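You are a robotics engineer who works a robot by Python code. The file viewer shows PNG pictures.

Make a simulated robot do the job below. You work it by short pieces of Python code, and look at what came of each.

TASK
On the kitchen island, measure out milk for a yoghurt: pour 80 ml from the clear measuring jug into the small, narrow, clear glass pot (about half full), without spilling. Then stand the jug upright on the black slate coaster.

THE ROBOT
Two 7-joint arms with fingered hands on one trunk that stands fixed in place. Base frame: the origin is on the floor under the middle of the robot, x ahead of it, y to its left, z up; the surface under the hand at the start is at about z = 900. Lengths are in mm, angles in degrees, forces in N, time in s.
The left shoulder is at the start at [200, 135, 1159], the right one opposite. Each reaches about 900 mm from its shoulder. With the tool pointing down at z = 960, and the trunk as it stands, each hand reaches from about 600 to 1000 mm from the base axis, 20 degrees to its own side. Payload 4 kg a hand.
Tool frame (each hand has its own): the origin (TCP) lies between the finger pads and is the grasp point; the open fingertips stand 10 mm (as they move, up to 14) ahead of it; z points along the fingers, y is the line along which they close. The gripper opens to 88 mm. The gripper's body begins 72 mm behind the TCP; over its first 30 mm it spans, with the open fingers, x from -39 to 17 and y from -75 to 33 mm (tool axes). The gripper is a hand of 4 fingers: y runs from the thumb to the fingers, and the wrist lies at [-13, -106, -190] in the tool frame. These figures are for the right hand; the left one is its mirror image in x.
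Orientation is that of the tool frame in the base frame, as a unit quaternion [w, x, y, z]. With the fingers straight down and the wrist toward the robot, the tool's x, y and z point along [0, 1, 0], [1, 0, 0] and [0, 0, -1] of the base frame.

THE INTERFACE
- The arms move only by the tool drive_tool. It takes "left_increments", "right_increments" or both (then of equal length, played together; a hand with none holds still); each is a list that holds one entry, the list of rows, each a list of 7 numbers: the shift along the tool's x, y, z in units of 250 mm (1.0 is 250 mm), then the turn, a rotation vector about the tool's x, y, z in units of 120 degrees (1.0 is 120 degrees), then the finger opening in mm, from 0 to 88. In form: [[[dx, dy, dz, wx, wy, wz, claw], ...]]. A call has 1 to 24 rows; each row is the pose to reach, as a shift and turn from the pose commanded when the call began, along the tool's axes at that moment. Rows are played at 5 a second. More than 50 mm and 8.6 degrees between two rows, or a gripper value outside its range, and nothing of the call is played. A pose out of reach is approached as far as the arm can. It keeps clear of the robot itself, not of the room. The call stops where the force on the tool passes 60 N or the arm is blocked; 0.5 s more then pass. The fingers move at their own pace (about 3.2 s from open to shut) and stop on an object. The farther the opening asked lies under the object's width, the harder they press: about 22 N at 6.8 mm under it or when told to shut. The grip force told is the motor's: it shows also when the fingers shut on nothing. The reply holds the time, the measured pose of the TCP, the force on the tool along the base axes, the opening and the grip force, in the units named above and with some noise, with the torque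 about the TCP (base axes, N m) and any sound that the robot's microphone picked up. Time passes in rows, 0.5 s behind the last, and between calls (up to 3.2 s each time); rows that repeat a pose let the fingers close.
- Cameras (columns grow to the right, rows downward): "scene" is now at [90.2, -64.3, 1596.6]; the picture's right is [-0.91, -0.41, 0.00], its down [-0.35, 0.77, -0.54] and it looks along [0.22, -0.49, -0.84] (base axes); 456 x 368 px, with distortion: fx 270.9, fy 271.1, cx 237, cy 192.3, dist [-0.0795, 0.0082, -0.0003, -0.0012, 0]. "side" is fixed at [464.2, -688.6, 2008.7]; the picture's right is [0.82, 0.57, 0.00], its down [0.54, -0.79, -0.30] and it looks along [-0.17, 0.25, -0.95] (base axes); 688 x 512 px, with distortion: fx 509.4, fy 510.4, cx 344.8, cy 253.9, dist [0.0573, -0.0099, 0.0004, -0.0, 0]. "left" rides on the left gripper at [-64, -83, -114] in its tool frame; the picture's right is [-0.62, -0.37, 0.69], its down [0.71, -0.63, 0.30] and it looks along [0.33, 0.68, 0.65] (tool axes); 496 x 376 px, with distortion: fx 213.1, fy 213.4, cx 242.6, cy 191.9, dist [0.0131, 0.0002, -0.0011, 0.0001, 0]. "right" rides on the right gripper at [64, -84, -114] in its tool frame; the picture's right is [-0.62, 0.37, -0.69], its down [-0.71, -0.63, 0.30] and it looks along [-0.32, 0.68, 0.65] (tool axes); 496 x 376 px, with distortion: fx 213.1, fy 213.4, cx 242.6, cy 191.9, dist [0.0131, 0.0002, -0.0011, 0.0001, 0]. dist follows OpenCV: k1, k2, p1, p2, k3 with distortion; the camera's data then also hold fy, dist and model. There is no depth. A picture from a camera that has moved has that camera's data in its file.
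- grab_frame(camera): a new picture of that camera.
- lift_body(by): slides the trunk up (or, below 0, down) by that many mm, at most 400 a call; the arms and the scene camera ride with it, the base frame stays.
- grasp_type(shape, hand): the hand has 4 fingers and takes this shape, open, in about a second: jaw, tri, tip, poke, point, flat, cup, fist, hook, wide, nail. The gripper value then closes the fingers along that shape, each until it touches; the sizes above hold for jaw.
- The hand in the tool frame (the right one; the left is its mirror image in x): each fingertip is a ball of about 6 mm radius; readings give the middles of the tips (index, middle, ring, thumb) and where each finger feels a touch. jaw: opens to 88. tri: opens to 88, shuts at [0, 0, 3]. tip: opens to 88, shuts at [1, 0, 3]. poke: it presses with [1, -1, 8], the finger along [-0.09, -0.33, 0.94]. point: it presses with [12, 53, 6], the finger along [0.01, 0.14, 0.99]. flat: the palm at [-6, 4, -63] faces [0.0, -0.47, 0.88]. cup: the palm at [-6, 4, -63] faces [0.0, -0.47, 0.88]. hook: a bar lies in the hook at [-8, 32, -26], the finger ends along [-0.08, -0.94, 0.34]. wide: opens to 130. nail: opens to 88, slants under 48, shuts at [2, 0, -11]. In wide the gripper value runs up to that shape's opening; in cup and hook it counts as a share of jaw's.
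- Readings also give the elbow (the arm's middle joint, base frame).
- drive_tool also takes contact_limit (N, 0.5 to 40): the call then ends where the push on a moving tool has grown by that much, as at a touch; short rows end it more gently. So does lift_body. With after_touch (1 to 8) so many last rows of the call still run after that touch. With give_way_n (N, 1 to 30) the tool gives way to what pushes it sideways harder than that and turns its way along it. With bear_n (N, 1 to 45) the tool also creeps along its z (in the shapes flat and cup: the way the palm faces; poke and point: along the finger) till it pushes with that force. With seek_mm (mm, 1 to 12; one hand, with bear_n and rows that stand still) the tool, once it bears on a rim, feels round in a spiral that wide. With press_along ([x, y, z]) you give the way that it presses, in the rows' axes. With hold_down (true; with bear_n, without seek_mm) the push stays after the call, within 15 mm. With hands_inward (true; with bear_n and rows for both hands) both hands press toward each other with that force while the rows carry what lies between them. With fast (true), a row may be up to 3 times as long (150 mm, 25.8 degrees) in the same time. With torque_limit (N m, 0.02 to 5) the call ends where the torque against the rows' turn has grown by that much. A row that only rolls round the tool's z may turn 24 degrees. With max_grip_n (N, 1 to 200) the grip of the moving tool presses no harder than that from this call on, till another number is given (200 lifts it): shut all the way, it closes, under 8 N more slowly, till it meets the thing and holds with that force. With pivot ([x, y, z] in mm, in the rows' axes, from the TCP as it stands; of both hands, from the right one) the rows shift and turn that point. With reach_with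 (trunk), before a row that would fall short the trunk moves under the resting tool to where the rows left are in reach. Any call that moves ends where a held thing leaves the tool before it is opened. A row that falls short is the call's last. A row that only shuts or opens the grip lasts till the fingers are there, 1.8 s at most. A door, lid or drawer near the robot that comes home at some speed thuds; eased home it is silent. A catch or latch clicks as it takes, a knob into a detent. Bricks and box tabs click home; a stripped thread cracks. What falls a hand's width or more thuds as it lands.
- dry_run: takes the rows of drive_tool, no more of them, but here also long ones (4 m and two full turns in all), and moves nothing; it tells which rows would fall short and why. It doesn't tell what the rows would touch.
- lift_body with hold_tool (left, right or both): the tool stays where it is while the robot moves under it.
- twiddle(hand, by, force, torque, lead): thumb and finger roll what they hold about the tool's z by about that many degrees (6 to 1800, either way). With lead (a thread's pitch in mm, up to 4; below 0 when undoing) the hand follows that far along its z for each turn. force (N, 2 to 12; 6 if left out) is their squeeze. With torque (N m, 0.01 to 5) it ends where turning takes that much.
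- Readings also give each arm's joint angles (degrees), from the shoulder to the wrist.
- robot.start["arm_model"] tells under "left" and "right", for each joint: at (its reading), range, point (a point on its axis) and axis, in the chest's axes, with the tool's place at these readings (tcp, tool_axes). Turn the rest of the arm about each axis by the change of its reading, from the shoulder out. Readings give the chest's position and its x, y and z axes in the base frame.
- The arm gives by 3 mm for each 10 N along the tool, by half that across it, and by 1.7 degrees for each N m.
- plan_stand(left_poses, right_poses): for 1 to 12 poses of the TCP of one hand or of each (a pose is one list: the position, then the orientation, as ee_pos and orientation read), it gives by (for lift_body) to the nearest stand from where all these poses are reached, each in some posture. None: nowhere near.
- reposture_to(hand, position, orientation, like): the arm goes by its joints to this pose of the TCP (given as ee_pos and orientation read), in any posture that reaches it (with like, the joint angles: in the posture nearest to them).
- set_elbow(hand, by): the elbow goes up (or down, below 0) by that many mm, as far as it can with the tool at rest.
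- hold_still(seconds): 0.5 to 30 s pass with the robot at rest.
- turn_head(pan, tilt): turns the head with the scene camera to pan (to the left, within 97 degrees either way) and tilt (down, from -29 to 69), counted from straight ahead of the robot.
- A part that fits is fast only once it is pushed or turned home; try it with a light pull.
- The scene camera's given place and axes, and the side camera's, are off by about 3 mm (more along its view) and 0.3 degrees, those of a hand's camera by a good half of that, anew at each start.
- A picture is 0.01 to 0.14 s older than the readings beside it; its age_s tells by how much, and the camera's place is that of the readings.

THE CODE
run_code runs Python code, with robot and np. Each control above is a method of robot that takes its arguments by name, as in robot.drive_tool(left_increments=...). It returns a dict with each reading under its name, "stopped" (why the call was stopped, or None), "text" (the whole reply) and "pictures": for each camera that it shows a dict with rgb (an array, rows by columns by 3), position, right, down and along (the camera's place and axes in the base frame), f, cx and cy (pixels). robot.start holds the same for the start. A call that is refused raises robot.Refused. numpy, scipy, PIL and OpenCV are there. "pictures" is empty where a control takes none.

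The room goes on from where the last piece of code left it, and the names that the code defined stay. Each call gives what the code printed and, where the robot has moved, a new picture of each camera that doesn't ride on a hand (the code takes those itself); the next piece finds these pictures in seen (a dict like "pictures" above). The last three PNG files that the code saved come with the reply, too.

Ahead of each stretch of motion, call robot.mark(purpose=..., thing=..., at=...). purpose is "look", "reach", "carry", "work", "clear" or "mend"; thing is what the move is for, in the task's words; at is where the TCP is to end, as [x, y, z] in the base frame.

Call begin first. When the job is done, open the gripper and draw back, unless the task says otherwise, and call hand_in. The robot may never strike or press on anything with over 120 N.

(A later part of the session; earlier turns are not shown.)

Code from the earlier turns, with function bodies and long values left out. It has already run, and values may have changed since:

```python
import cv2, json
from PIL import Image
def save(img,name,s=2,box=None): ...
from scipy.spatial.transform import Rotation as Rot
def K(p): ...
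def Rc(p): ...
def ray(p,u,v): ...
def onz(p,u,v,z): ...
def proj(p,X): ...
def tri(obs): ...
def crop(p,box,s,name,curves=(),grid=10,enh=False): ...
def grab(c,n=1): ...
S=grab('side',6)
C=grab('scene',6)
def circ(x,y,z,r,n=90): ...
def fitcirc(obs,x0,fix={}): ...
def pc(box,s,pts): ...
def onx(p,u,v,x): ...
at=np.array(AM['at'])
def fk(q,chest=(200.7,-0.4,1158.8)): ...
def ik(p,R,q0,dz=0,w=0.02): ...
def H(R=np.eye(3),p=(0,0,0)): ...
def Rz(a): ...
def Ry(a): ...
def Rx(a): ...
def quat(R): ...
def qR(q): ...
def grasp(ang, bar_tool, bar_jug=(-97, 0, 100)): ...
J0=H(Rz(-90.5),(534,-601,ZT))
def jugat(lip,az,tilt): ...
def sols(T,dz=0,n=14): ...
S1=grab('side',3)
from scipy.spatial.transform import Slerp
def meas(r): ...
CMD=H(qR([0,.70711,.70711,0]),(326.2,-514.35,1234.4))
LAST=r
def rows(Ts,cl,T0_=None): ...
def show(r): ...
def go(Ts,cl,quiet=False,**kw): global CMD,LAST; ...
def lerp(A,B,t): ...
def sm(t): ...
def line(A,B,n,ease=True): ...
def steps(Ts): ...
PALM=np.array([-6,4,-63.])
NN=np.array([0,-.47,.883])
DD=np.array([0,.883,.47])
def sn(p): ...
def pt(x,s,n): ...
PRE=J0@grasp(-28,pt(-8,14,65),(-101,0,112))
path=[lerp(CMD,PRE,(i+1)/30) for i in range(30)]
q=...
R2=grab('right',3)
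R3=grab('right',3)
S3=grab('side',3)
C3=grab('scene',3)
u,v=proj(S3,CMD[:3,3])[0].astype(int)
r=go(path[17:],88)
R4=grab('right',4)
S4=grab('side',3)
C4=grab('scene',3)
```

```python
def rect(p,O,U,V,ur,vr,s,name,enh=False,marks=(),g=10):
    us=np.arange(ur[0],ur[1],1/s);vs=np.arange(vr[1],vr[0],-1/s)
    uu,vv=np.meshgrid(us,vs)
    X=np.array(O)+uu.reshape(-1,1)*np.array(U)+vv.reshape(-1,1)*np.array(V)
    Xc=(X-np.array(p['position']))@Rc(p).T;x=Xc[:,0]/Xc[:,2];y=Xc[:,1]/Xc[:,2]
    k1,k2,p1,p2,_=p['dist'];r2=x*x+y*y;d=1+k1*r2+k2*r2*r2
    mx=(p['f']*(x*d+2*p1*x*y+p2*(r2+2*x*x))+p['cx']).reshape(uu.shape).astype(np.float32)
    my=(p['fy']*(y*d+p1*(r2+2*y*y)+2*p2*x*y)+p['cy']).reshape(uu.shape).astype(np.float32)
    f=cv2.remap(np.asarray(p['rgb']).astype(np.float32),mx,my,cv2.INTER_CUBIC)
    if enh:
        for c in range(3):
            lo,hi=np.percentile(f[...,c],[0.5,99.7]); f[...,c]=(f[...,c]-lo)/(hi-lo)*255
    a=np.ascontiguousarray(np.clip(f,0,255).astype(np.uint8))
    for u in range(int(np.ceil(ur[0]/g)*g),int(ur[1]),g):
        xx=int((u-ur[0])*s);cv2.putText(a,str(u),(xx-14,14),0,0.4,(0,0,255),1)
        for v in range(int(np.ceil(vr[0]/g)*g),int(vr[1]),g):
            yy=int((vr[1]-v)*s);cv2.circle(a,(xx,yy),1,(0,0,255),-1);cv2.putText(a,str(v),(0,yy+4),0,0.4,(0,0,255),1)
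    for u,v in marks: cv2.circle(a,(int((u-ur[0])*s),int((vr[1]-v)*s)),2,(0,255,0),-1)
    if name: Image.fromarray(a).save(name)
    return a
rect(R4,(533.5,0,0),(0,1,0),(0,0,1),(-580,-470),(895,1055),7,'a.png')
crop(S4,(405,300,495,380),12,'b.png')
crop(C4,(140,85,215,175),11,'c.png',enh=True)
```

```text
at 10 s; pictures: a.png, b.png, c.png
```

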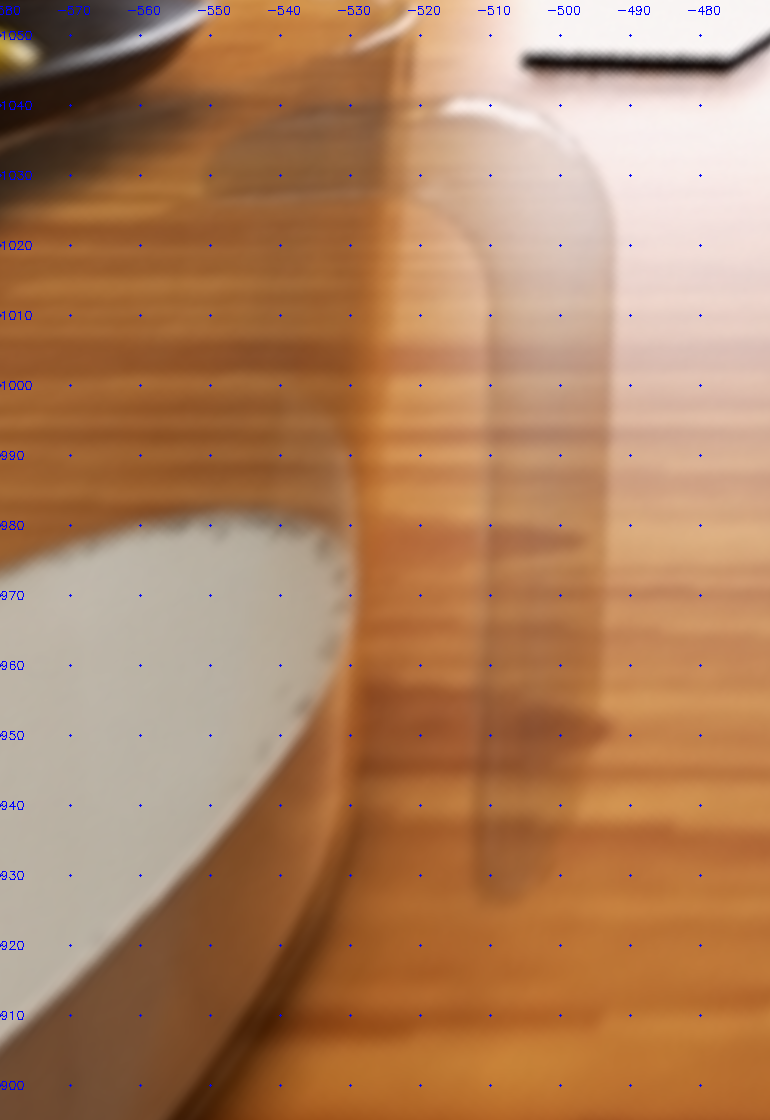

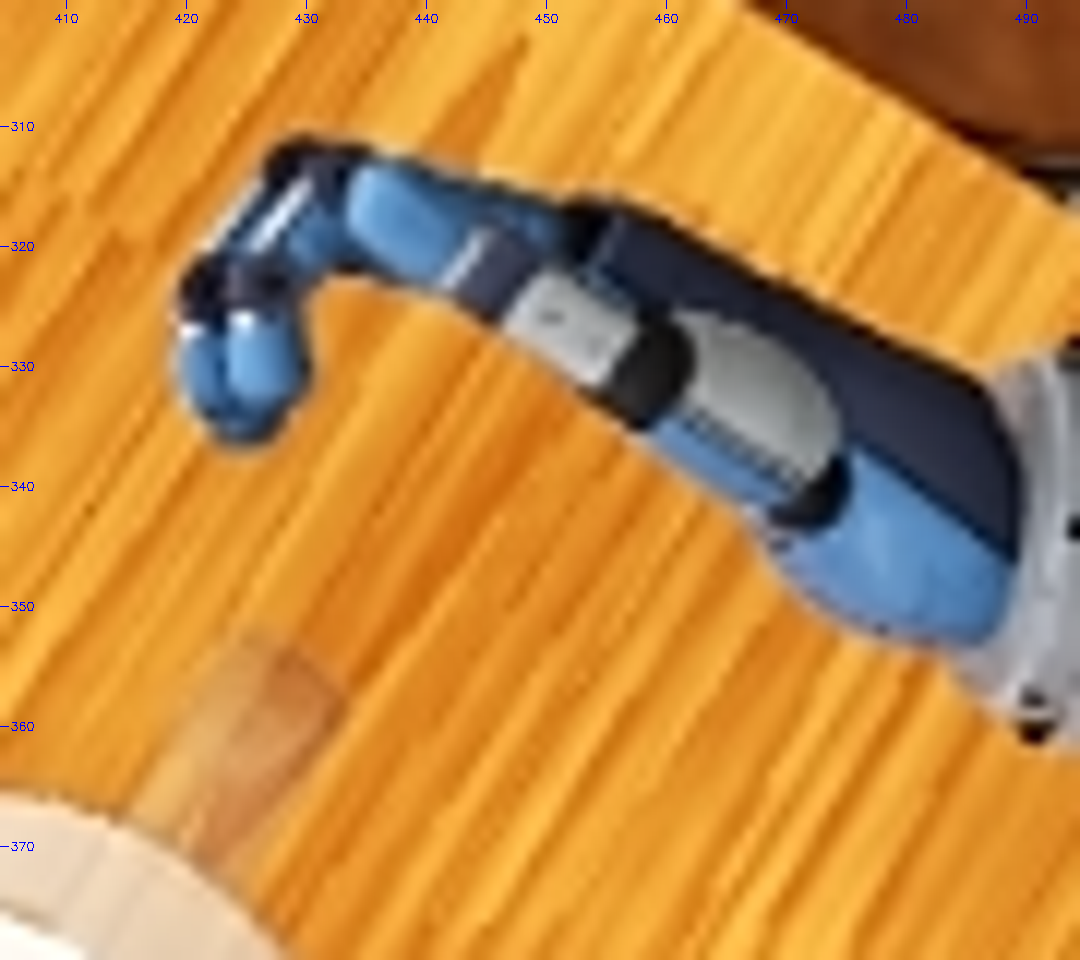

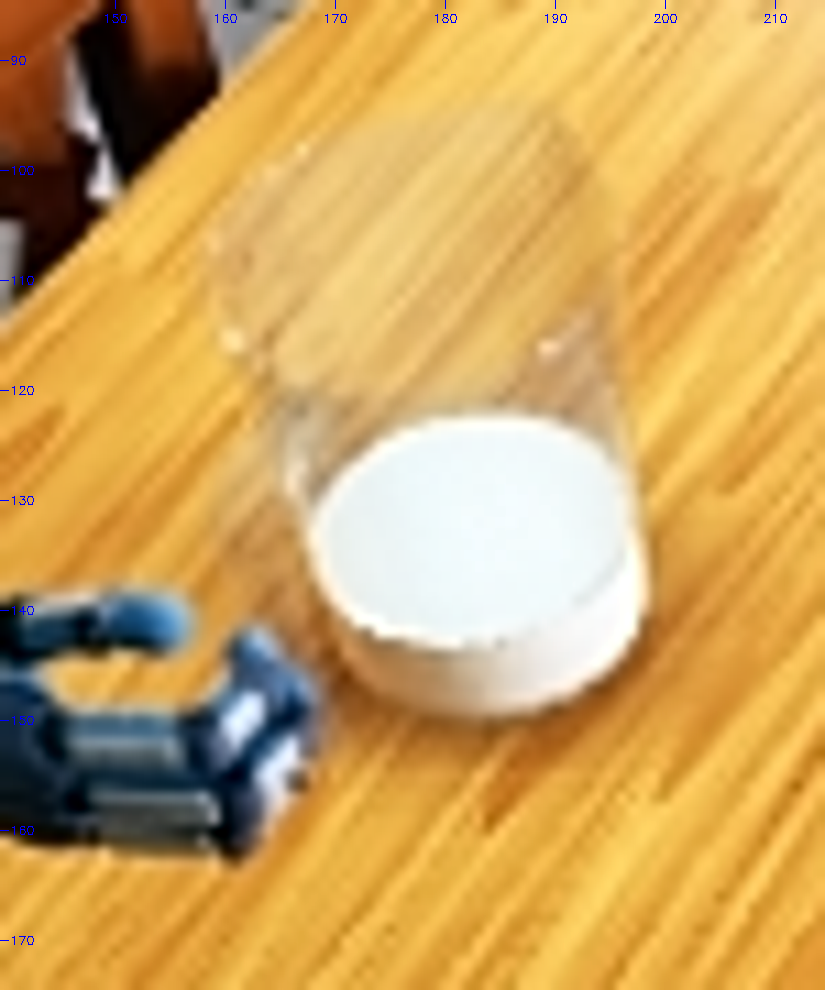

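```python
def intool(p,T):
    q=dict(p);Ri=T[:3,:3].T
    q['position']=Ri@(np.array(p['position'])-T[:3,3])
    for k in ['right','down','along']: q[k]=Ri@np.array(p[k])
    return q
T4=meas(LAST)
T1=H(qR([0,.707,.707,-.001]),(326,-514.4,1234.5))
T3=H(qR([-0.44, 0.144, 0.847, -0.261]),(436.5, -501.0, 1137.4))
S4t,S1t,S3t,R4t,C3t,C4t=intool(S4,T4),intool(S1,T1),intool(S3,T3),intool(R4,T4),intool(C3,T3),intool(C4,T4)
print('tip proj S4',proj(S4t,[[41,41.1,-34.8],[7.3,27.9,-13.8]]),'S1',proj(S1t,[41.6,41.4,-35.3]),'S3',proj(S3t,[34.1,44.4,-36.2]),'R',proj(R4t,[41,41.1,-34.8]))
for nm,o in [('MCP',[(S4t,458,330),(S1t,350,246),(S3t,424.5,303.5),(R4t,279,170)]),('CMC',[(S4t,471,339),(R4t,327,229)]),('IP',[(S4t,445,322.5),(S1t,365,251.5),(S3t,420,291)])]:
    X,e=tri(o);print(nm,X,sn(X),e)
O=pt(0,0,0)
a=rect(S4t,pt(20,0,0),DD,NN,(-70,70),(-30,50),7,None)
b=rect(C3t,pt(6,0,0),DD,NN,(-70,70),(-30,50),7,None,marks=[(4.4,12.4)])
Image.fromarray(np.vstack([a,b])).save('a.png')
rect(S1t,pt(0,0,0),DD,(1,0,0),(-70,70),(-50,60),7,'b.png')
print(sn(C3t['position']),sn(S1t['position']),sn(S4t['position']),sn(S3t['position']))
crop(S,(550,55,670,165),9,'c.png')
```

```text
tip proj S4 [[436.25 314.99]
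 [427.27 329.26]] S1 [[372.54 255.56]] S3 [[419.05 284.65]] R [[249.71 137.08]]
MCP [ 26.34   3.66 -60.6 ] [26.34  0.82  2.28] [np.float64(4.7), np.float64(5.6), np.float64(1.6), np.float64(0.3)]
CMC [  8.78 -25.69 -79.31] [  8.78 -33.88  -0.45] [np.float64(0.9), np.float64(0.9)]
IP [ 35.7   25.48 -44.68] [35.7  27.58  6.08] [np.float64(3.9), np.float64(4.8), np.float64(2.0)]
[712.1   73.78 -50.29] [-175.3  -216.71 -690.5 ] [991.33  87.6  259.66] [ 479.33 -725.49   28.4 ]
at 10 s; pictures: a.png, b.png, c.png
```

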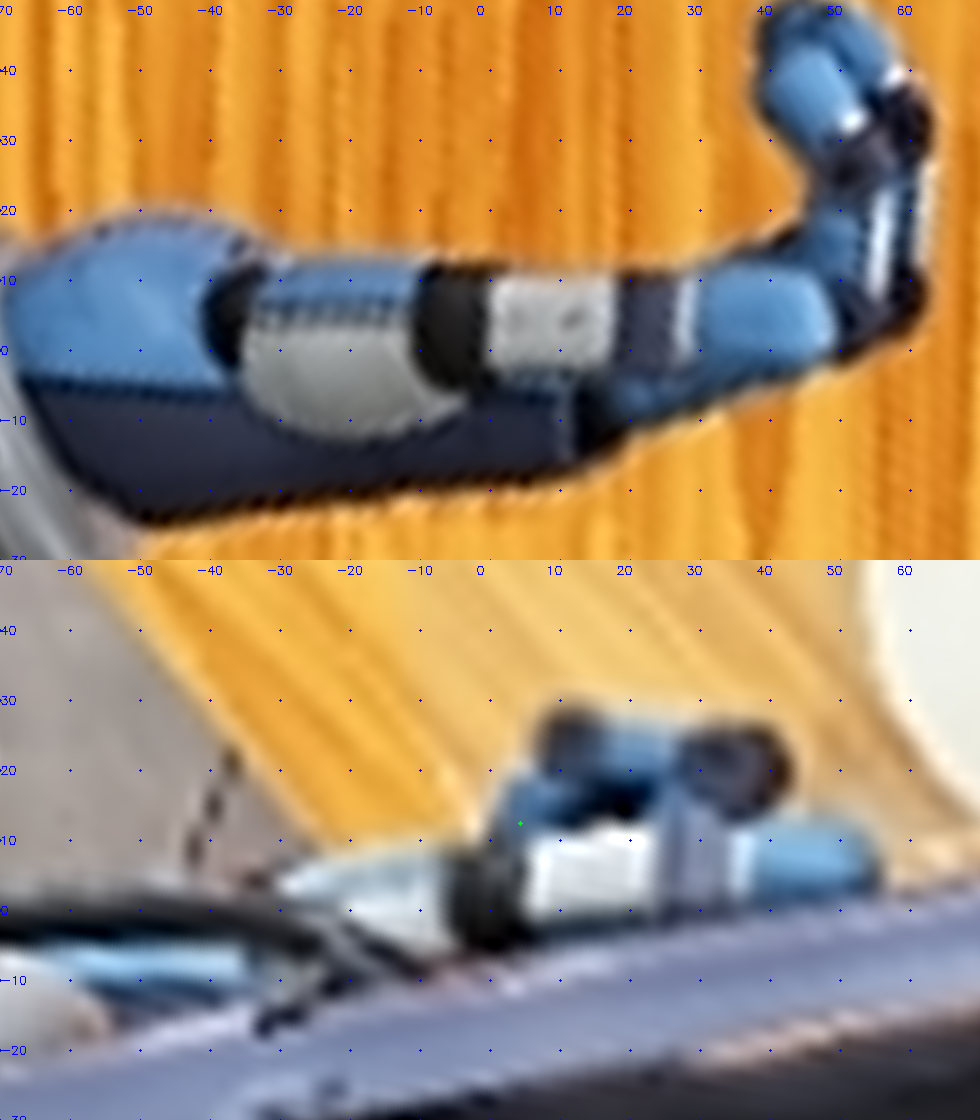

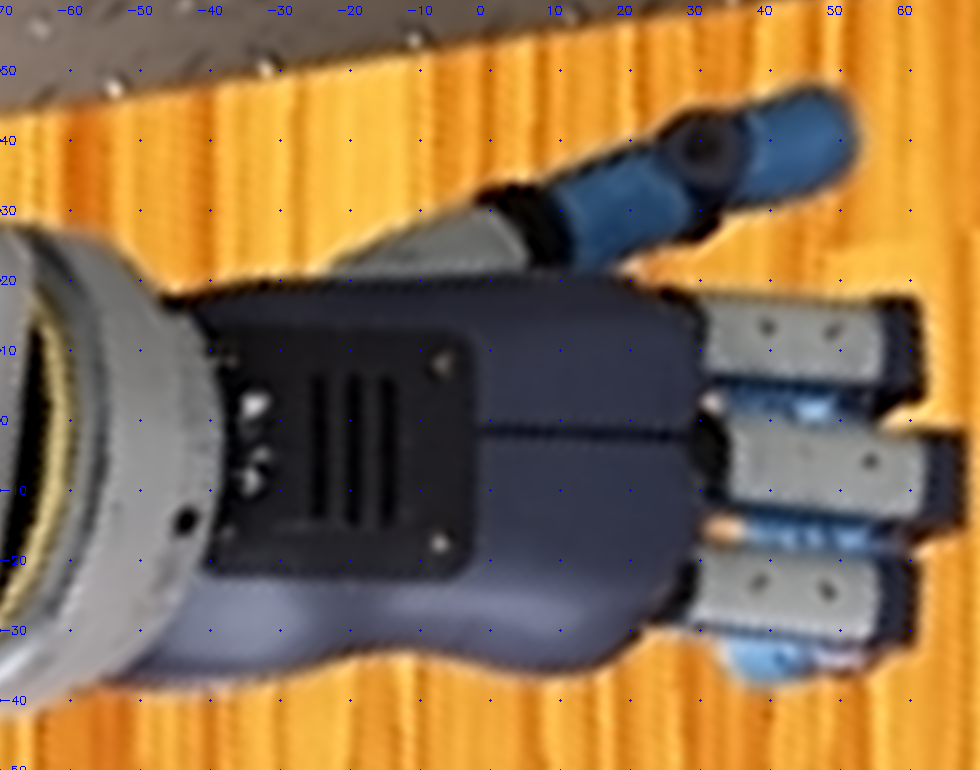

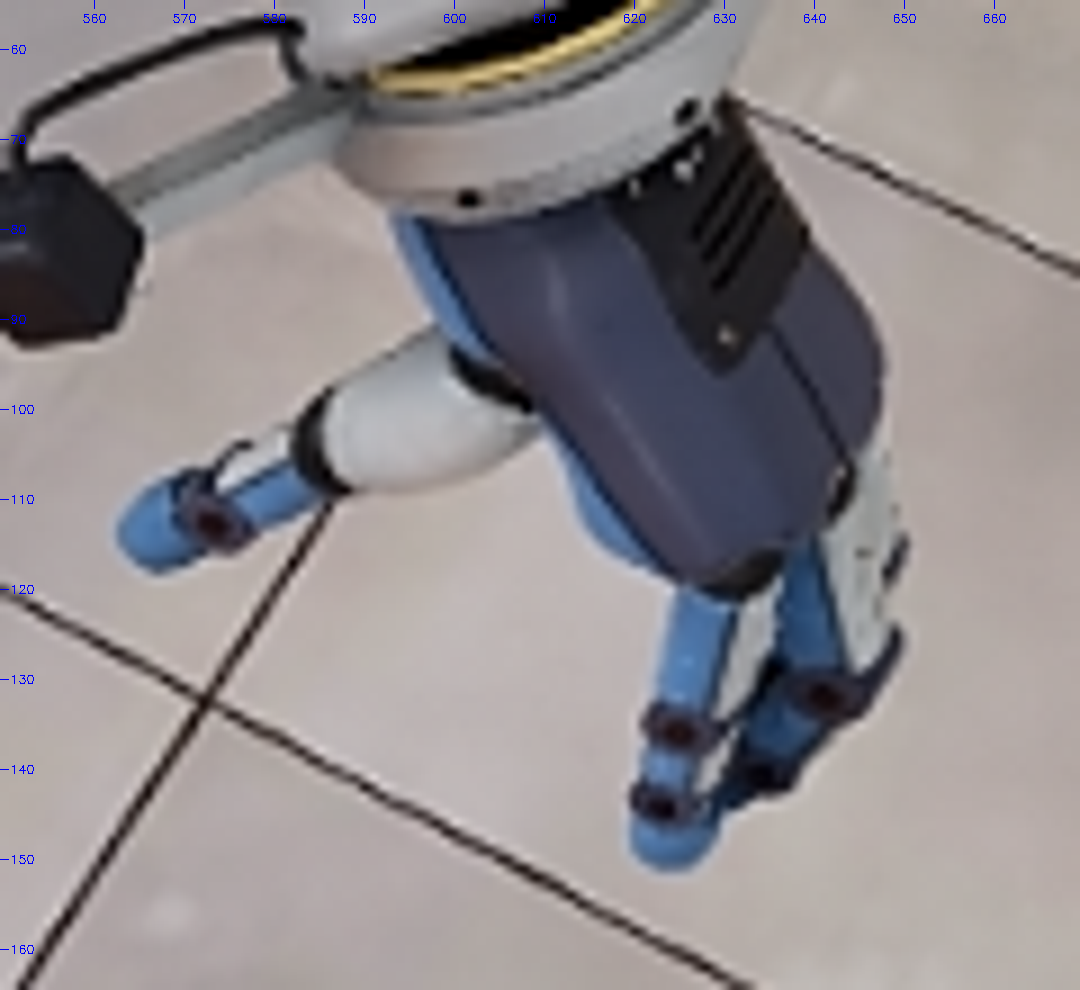

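```python
print(robot.grab_frame(camera='side').keys())
Rg=Rz(-90.5)@Ry(-10)@grasp(-28,(0,0,0))[:3,:3]
GR=H(Rg,np.array([534,-499,967])-Rg@pt(-30,7.5,1.5))
print(GR, 'index',GR@np.r_[pt(6.3,11,21),1],'thumb',GR@np.r_[pt(28.5,8,3.5),1],'open tips',[(GR@np.r_[p,1])[:3] for p in LAST['right_fingertips']])
path=line(CMD,GR,10)
print(robot.dry_run(right_increments=rows(path,88))['text'])
robot.mark(purpose="reach",thing="clear measuring jug",at=GR[:3,3].round().tolist())
r=go(path,88)
R5=grab('right',4);S5=grab('side',3);C5=grab('scene',3)
save(R5['rgb'],'a.png',2)
crop(S5,(360,320,480,440),9,'b.png')
crop(C5,(130,85,215,165),11,'c.png')
```

```text
dict_keys(['stopped', 'text', 'taken', 'pictures'])
[[   0.     -0.88   -0.48  515.02]
 [   0.17    0.47   -0.87 -548.78]
 [   0.98   -0.08    0.15 1006.27]
 [   0.      0.      0.      1.  ]] index [ 530.4  -511.88 1006.14    1.  ] thumb [ 533.57 -490.81 1024.96    1.  ] open tips [array([ 497.1 , -522.45, 1009.07]), array([ 492.32, -528.  ,  994.21]), array([ 498.69, -529.68,  978.45]), array([ 495.56, -492.22, 1037.96])]
every row is in reach
right fingertips at the last pose, as now bent (base frame): [[496.0, -521.0, 1009.0], [491.0, -526.0, 995.0], [498.0, -528.0, 979.0], [495.0, -491.0, 1038.0]]
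err [-1.42  1.48 -0.27] [0.09 0.07 0.14]
t: 12.1
right_ee_pos: [513.6, -547.3, 1006.0]
right_orientation: [0.637, 0.309, -0.573, 0.413]
right_ft_force: [0.2, -0.3, -0.4]
right_ft_torque: [-0.02, 0.02, 0.02]
right_finger_gap: 39.9
right_finger_force: 0.1
right_shape: hook
right_fingertips: [[7.3, 27.9, -13.8], [-8.3, 30.7, -9.0], [-24.1, 25.6, -13.0], [41.0, 41.1, -34.8]]
right_joint angles: [22.2, 77.2, -16.3, 67.5, -51.5, 105.0, -118.8]
right_elbow: [527.9, -278.3, 1204.4]
right joints allow a turn about the tool's z of: [90.0, -60.0]
chest position: [202.1, 0.0, 1157.6]
at 12 s; pictures: scene, side, a.png, b.png, c.png
```

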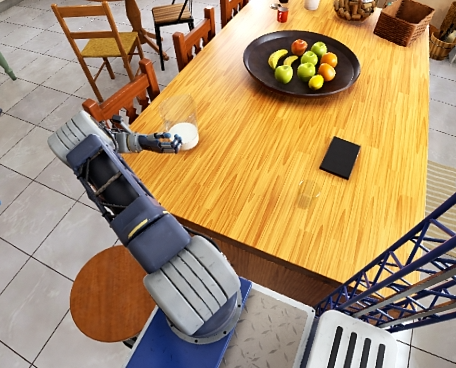

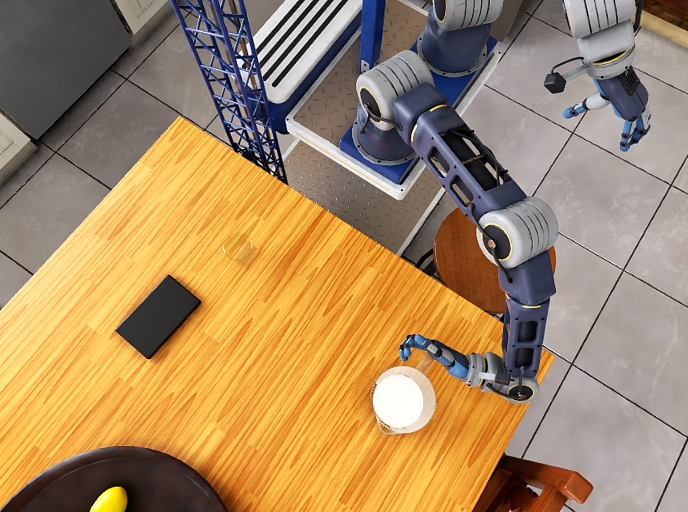

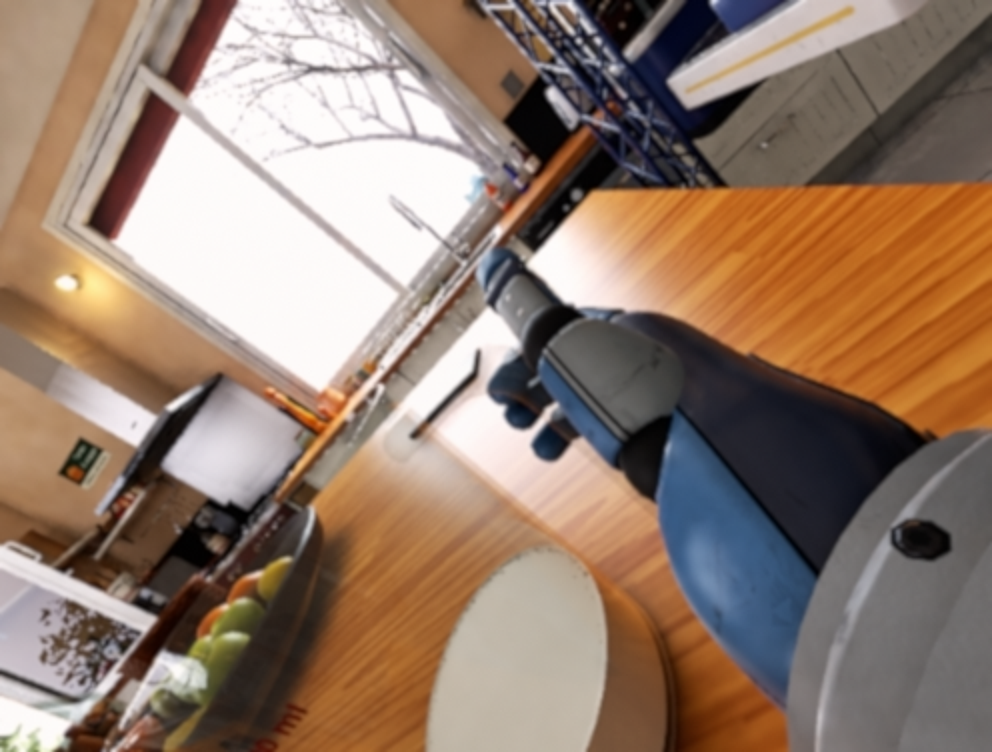

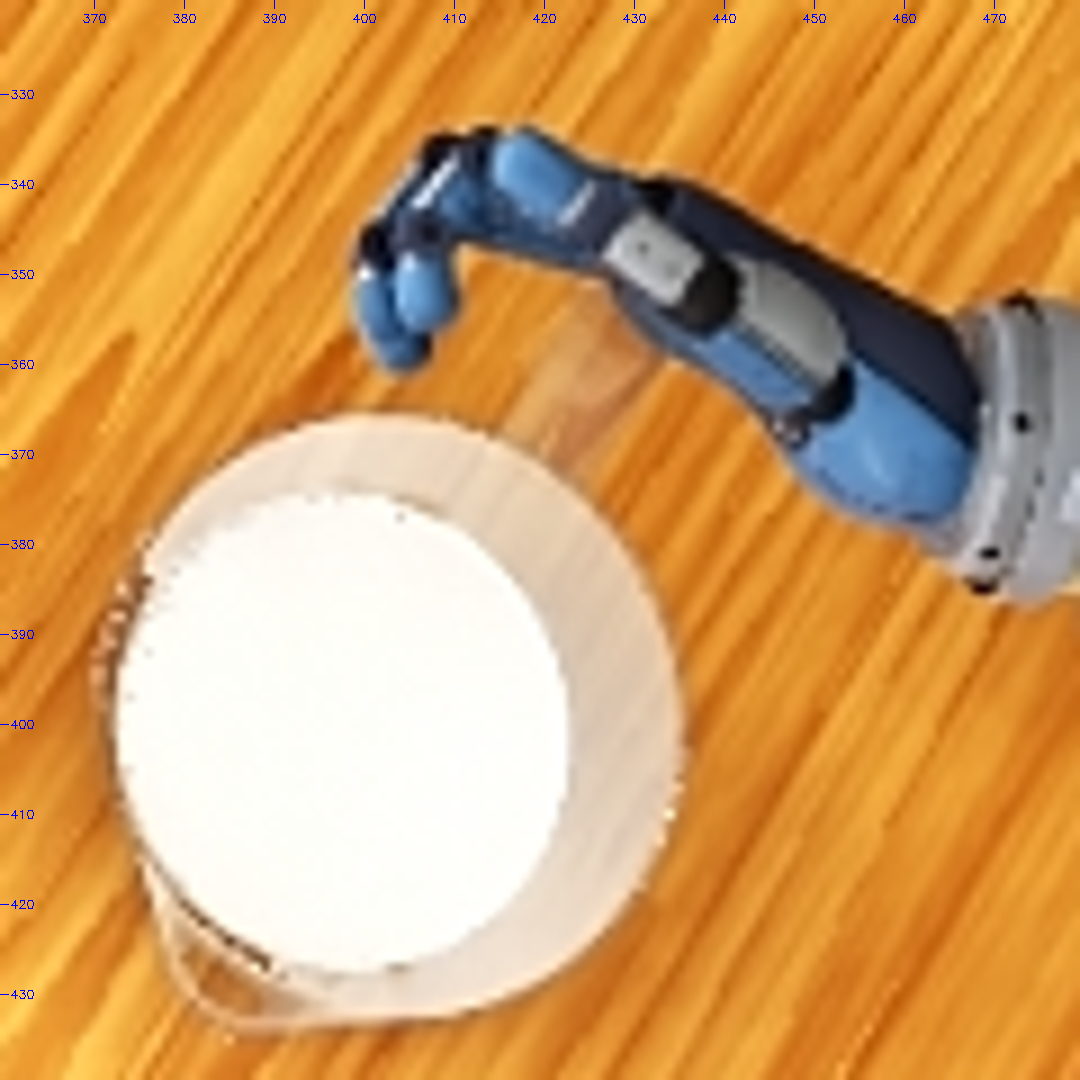

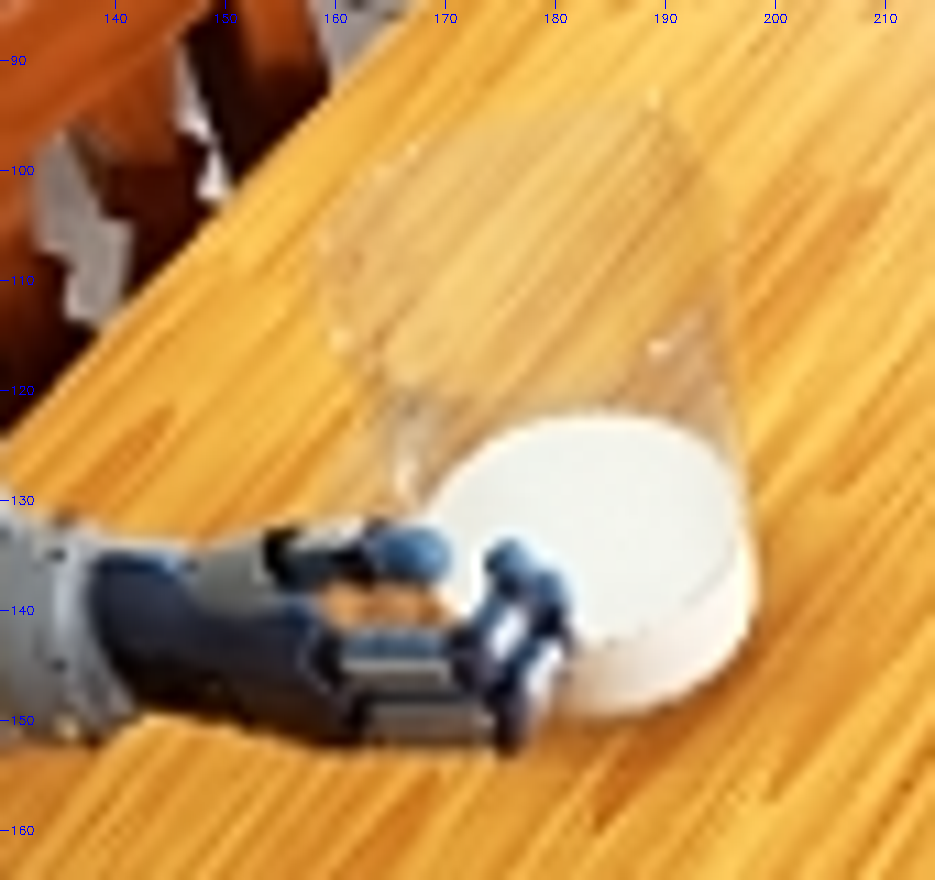

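```python
G2=GR.copy();G2[:3,3]+=[0.7,-2,0]
r=go([G2]*7,[80,74,68,62,56,50,46])
print([sn(p) for p in r['right_fingertips']])
r=go([G2]*12,[40,34,28,22,16,10,4,0,0,0,0,0])
print([sn(p) for p in r['right_fingertips']])
R6=grab('right',4);S6=grab('side',3);C6=grab('scene',3)
save(R6['rgb'],'a.png',2)
crop(S6,(360,320,480,440),9,'b.png')
crop(C6,(130,85,215,165),11,'c.png')
```

```text
err [-0.72  1.58  0.63] [0.03 0.04 0.22]
t: 14.0
right_ee_pos: [515.0, -549.2, 1006.9]
right_orientation: [0.637, 0.309, -0.573, 0.414]
right_ft_force: [0.5, 2.0, -0.2]
right_mean force: [0.02, 1.09, 0.4]
right_ft_torque: [0.02, -0.04, 0.03]
right_finger_gap: 21.6
right_finger_force: 0.1
right_shape: hook
right_fingertips: [[6.7, 10.5, -27.2], [-7.9, 12.5, -22.2], [-22.7, 8.2, -26.3], [41.0, 41.1, -34.8]]
right_touch: [-, -, -, [22.2, 2.0, -52.1]]
right_joint angles: [22.4, 77.4, -16.5, 66.9, -51.8, 105.1, -119.2]
right_elbow: [529.4, -282.7, 1201.4]
right joints allow a turn about the tool's z of: [90.0, -60.0]
chest position: [202.1, 0.1, 1157.5]
[array([ 6.7 , 22.57, 28.56]), array([-7.9 , 26.68, 32.03]), array([-22.7 ,  20.96,  30.43]), array([41.  , 46.01,  7.46])]
err [-2.92  1.38  1.53] [0.02 0.03 0.08]
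t: 17.7
right_ee_pos: [512.8, -549.4, 1007.8]
right_orientation: [0.637, 0.308, -0.573, 0.413]
right_ft_force: [0.0, -1.2, -0.1]
right_mean force: [-0.04, 0.52, 0.07]
right_ft_torque: [-0.02, -0.02, 0.03]
right_finger_gap: 5.9
right_finger_force: 15.3
right_shape: hook
right_fingertips: [[6.5, 3.7, -40.5], [-8.4, 4.8, -41.1], [-23.3, 2.3, -41.2], [41.0, 41.1, -34.8]]
right_touch: [[7.6, 6.1, -43.2], [-8.0, 5.8, -45.2], -, [21.6, 1.6, -52.7]]
right_joint angles: [22.4, 77.4, -16.5, 66.8, -51.8, 105.1, -119.2]
right_elbow: [528.2, -283.1, 1204.4]
right joints allow a turn about the tool's z of: [90.0, -60.0]
chest position: [202.1, 0.0, 1157.6]
[array([ 6.5 , 10.31, 20.01]), array([-8.4 , 11.  , 18.96]), array([-23.3 ,   8.74,  20.05]), array([41.  , 46.01,  7.46])]
at 18 s; pictures: scene, side, a.png, b.png, c.png
```

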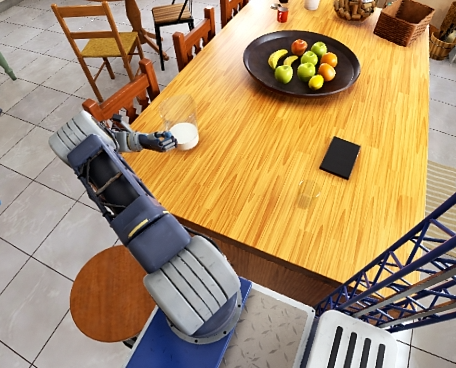

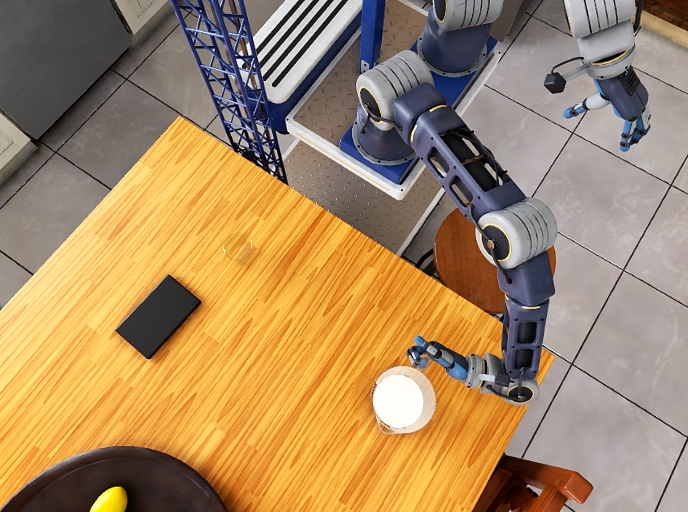

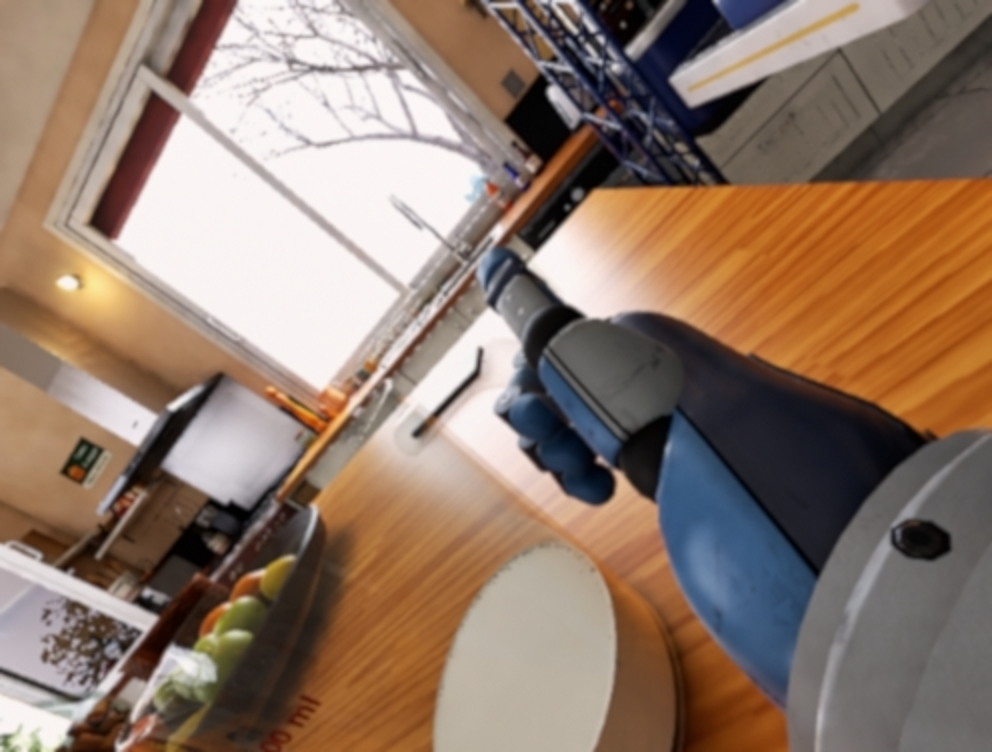

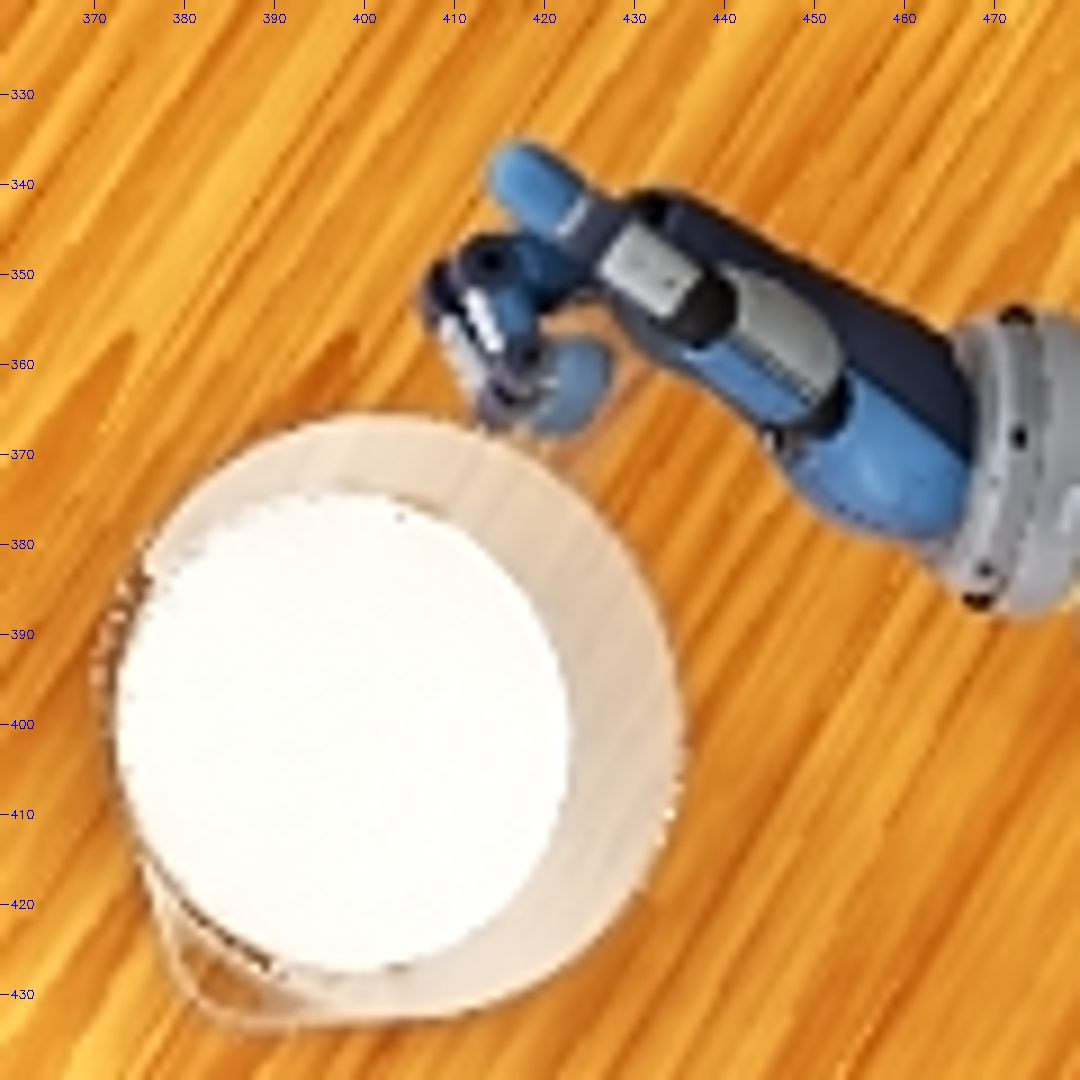

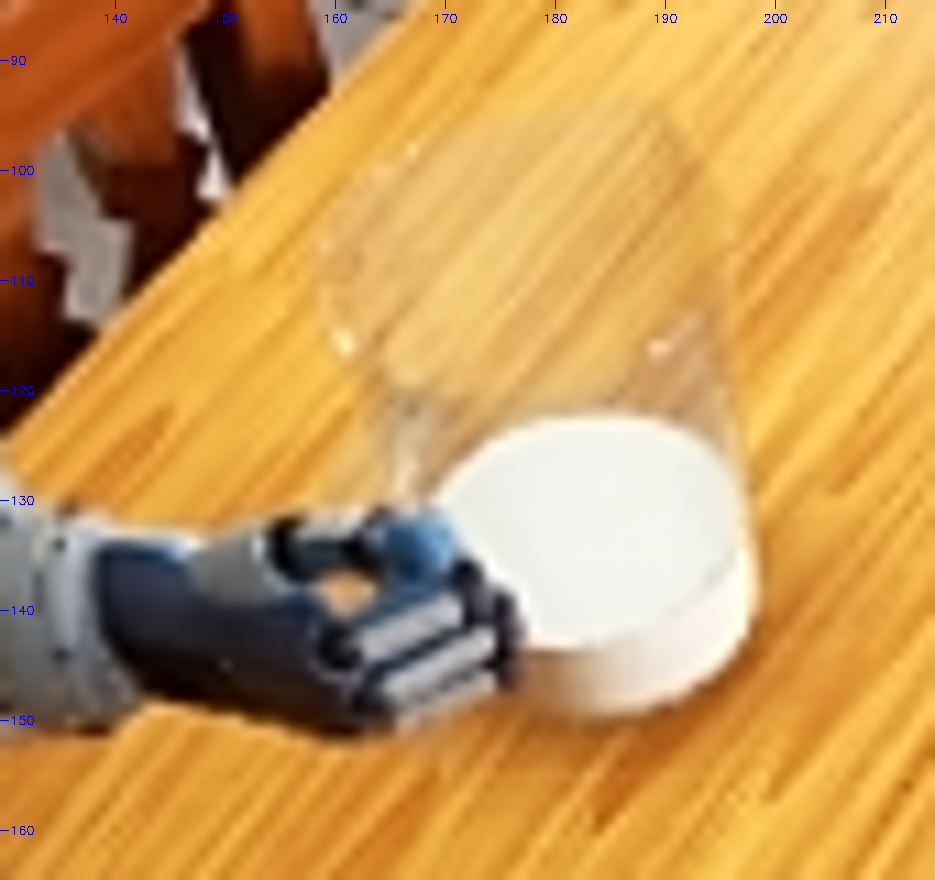

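```python
T6=meas(LAST)
r=go([G2]*3,0)
print([sn(p) for p in r['right_fingertips']])
R7=grab('right',4);S7=grab('side',3);T7=meas(r)
U=G2.copy();U[2,3]+=30
robot.mark(purpose="carry",thing="clear measuring jug",at=U[:3,3].round().tolist())
r=go(line(G2,U,8)+[U]*3,0)
print([sn(p) for p in r['right_fingertips']])
R8=grab('right',4);S8=grab('side',3);C8=grab('scene',3);T8=meas(r)
save(np.vstack([R7['rgb'][130:],R8['rgb'][130:]]),'a.png',2)
crop(S8,(360,320,480,450),8,'b.png')
crop(C8,(125,75,215,165),11,'c.png')
```

```text
err [-3.02  1.28  1.73] [0.02 0.03 0.08]
t: 18.8
right_ee_pos: [512.7, -549.5, 1008.0]
right_orientation: [0.637, 0.308, -0.573, 0.413]
right_ft_force: [-1.1, -2.3, 1.6]
right_mean force: [-0.3, -1.5, 0.5]
right_ft_torque: [-0.06, 0.07, -0.01]
right_finger_gap: 2.7
right_finger_force: 18.8
right_shape: hook
right_fingertips: [[6.2, 3.7, -41.6], [-7.8, 2.9, -44.5], [-23.6, 2.2, -46.9], [41.0, 41.1, -34.8]]
right_touch: [[6.7, 4.4, -44.3], [-7.5, 4.8, -47.2], [-25.4, 20.8, -50.6], [21.7, 1.1, -54.5]]
right_joint angles: [22.4, 77.4, -16.5, 66.8, -51.8, 105.1, -119.2]
right_elbow: [528.2, -283.1, 1204.4]
right joints allow a turn about the tool's z of: [90.0, -60.0]
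chest position: [202.0, 0.0, 1157.6]
[array([ 6.2 ,  9.79, 19.04]), array([-7.8 ,  7.72, 16.85]), array([-23.6 ,   5.98,  15.06]), array([41.  , 46.01,  7.46])]
err [-0.32  1.18  0.03] [0.44 0.29 0.19]
t: 21.5
right_ee_pos: [515.4, -549.6, 1036.3]
right_orientation: [0.637, 0.312, -0.573, 0.411]
right_ft_force: [-0.7, -0.1, -4.0]
right_mean force: [0.17, 0.06, -3.75]
right_ft_torque: [0.13, 0.14, -0.01]
right_finger_gap: 0.0
right_finger_force: 21.8
right_shape: hook
right_fingertips: [[6.3, -0.8, -46.7], [-9.4, -1.4, -51.7], [-23.3, -1.0, -52.8], [41.6, 40.4, -35.0]]
right_touch: [[6.3, 0.7, -47.7], [-8.2, 0.8, -53.6], [-24.7, 17.4, -55.2], [22.1, -0.6, -53.6]]
right_joint angles: [21.8, 73.4, -17.0, 69.8, -52.6, 105.3, -120.8]
right_elbow: [525.4, -278.4, 1226.0]
right joints allow a turn about the tool's z of: [90.0, -60.0]
chest position: [202.2, -0.1, 1157.5]
[array([ 6.3 ,  3.42, 16.65]), array([-9.4 ,  0.54, 12.52]), array([-23.3 ,   0.38,  11.36]), array([41.6 , 45.3 ,  7.62])]
at 22 s; pictures: scene, side, a.png, b.png, c.png
```

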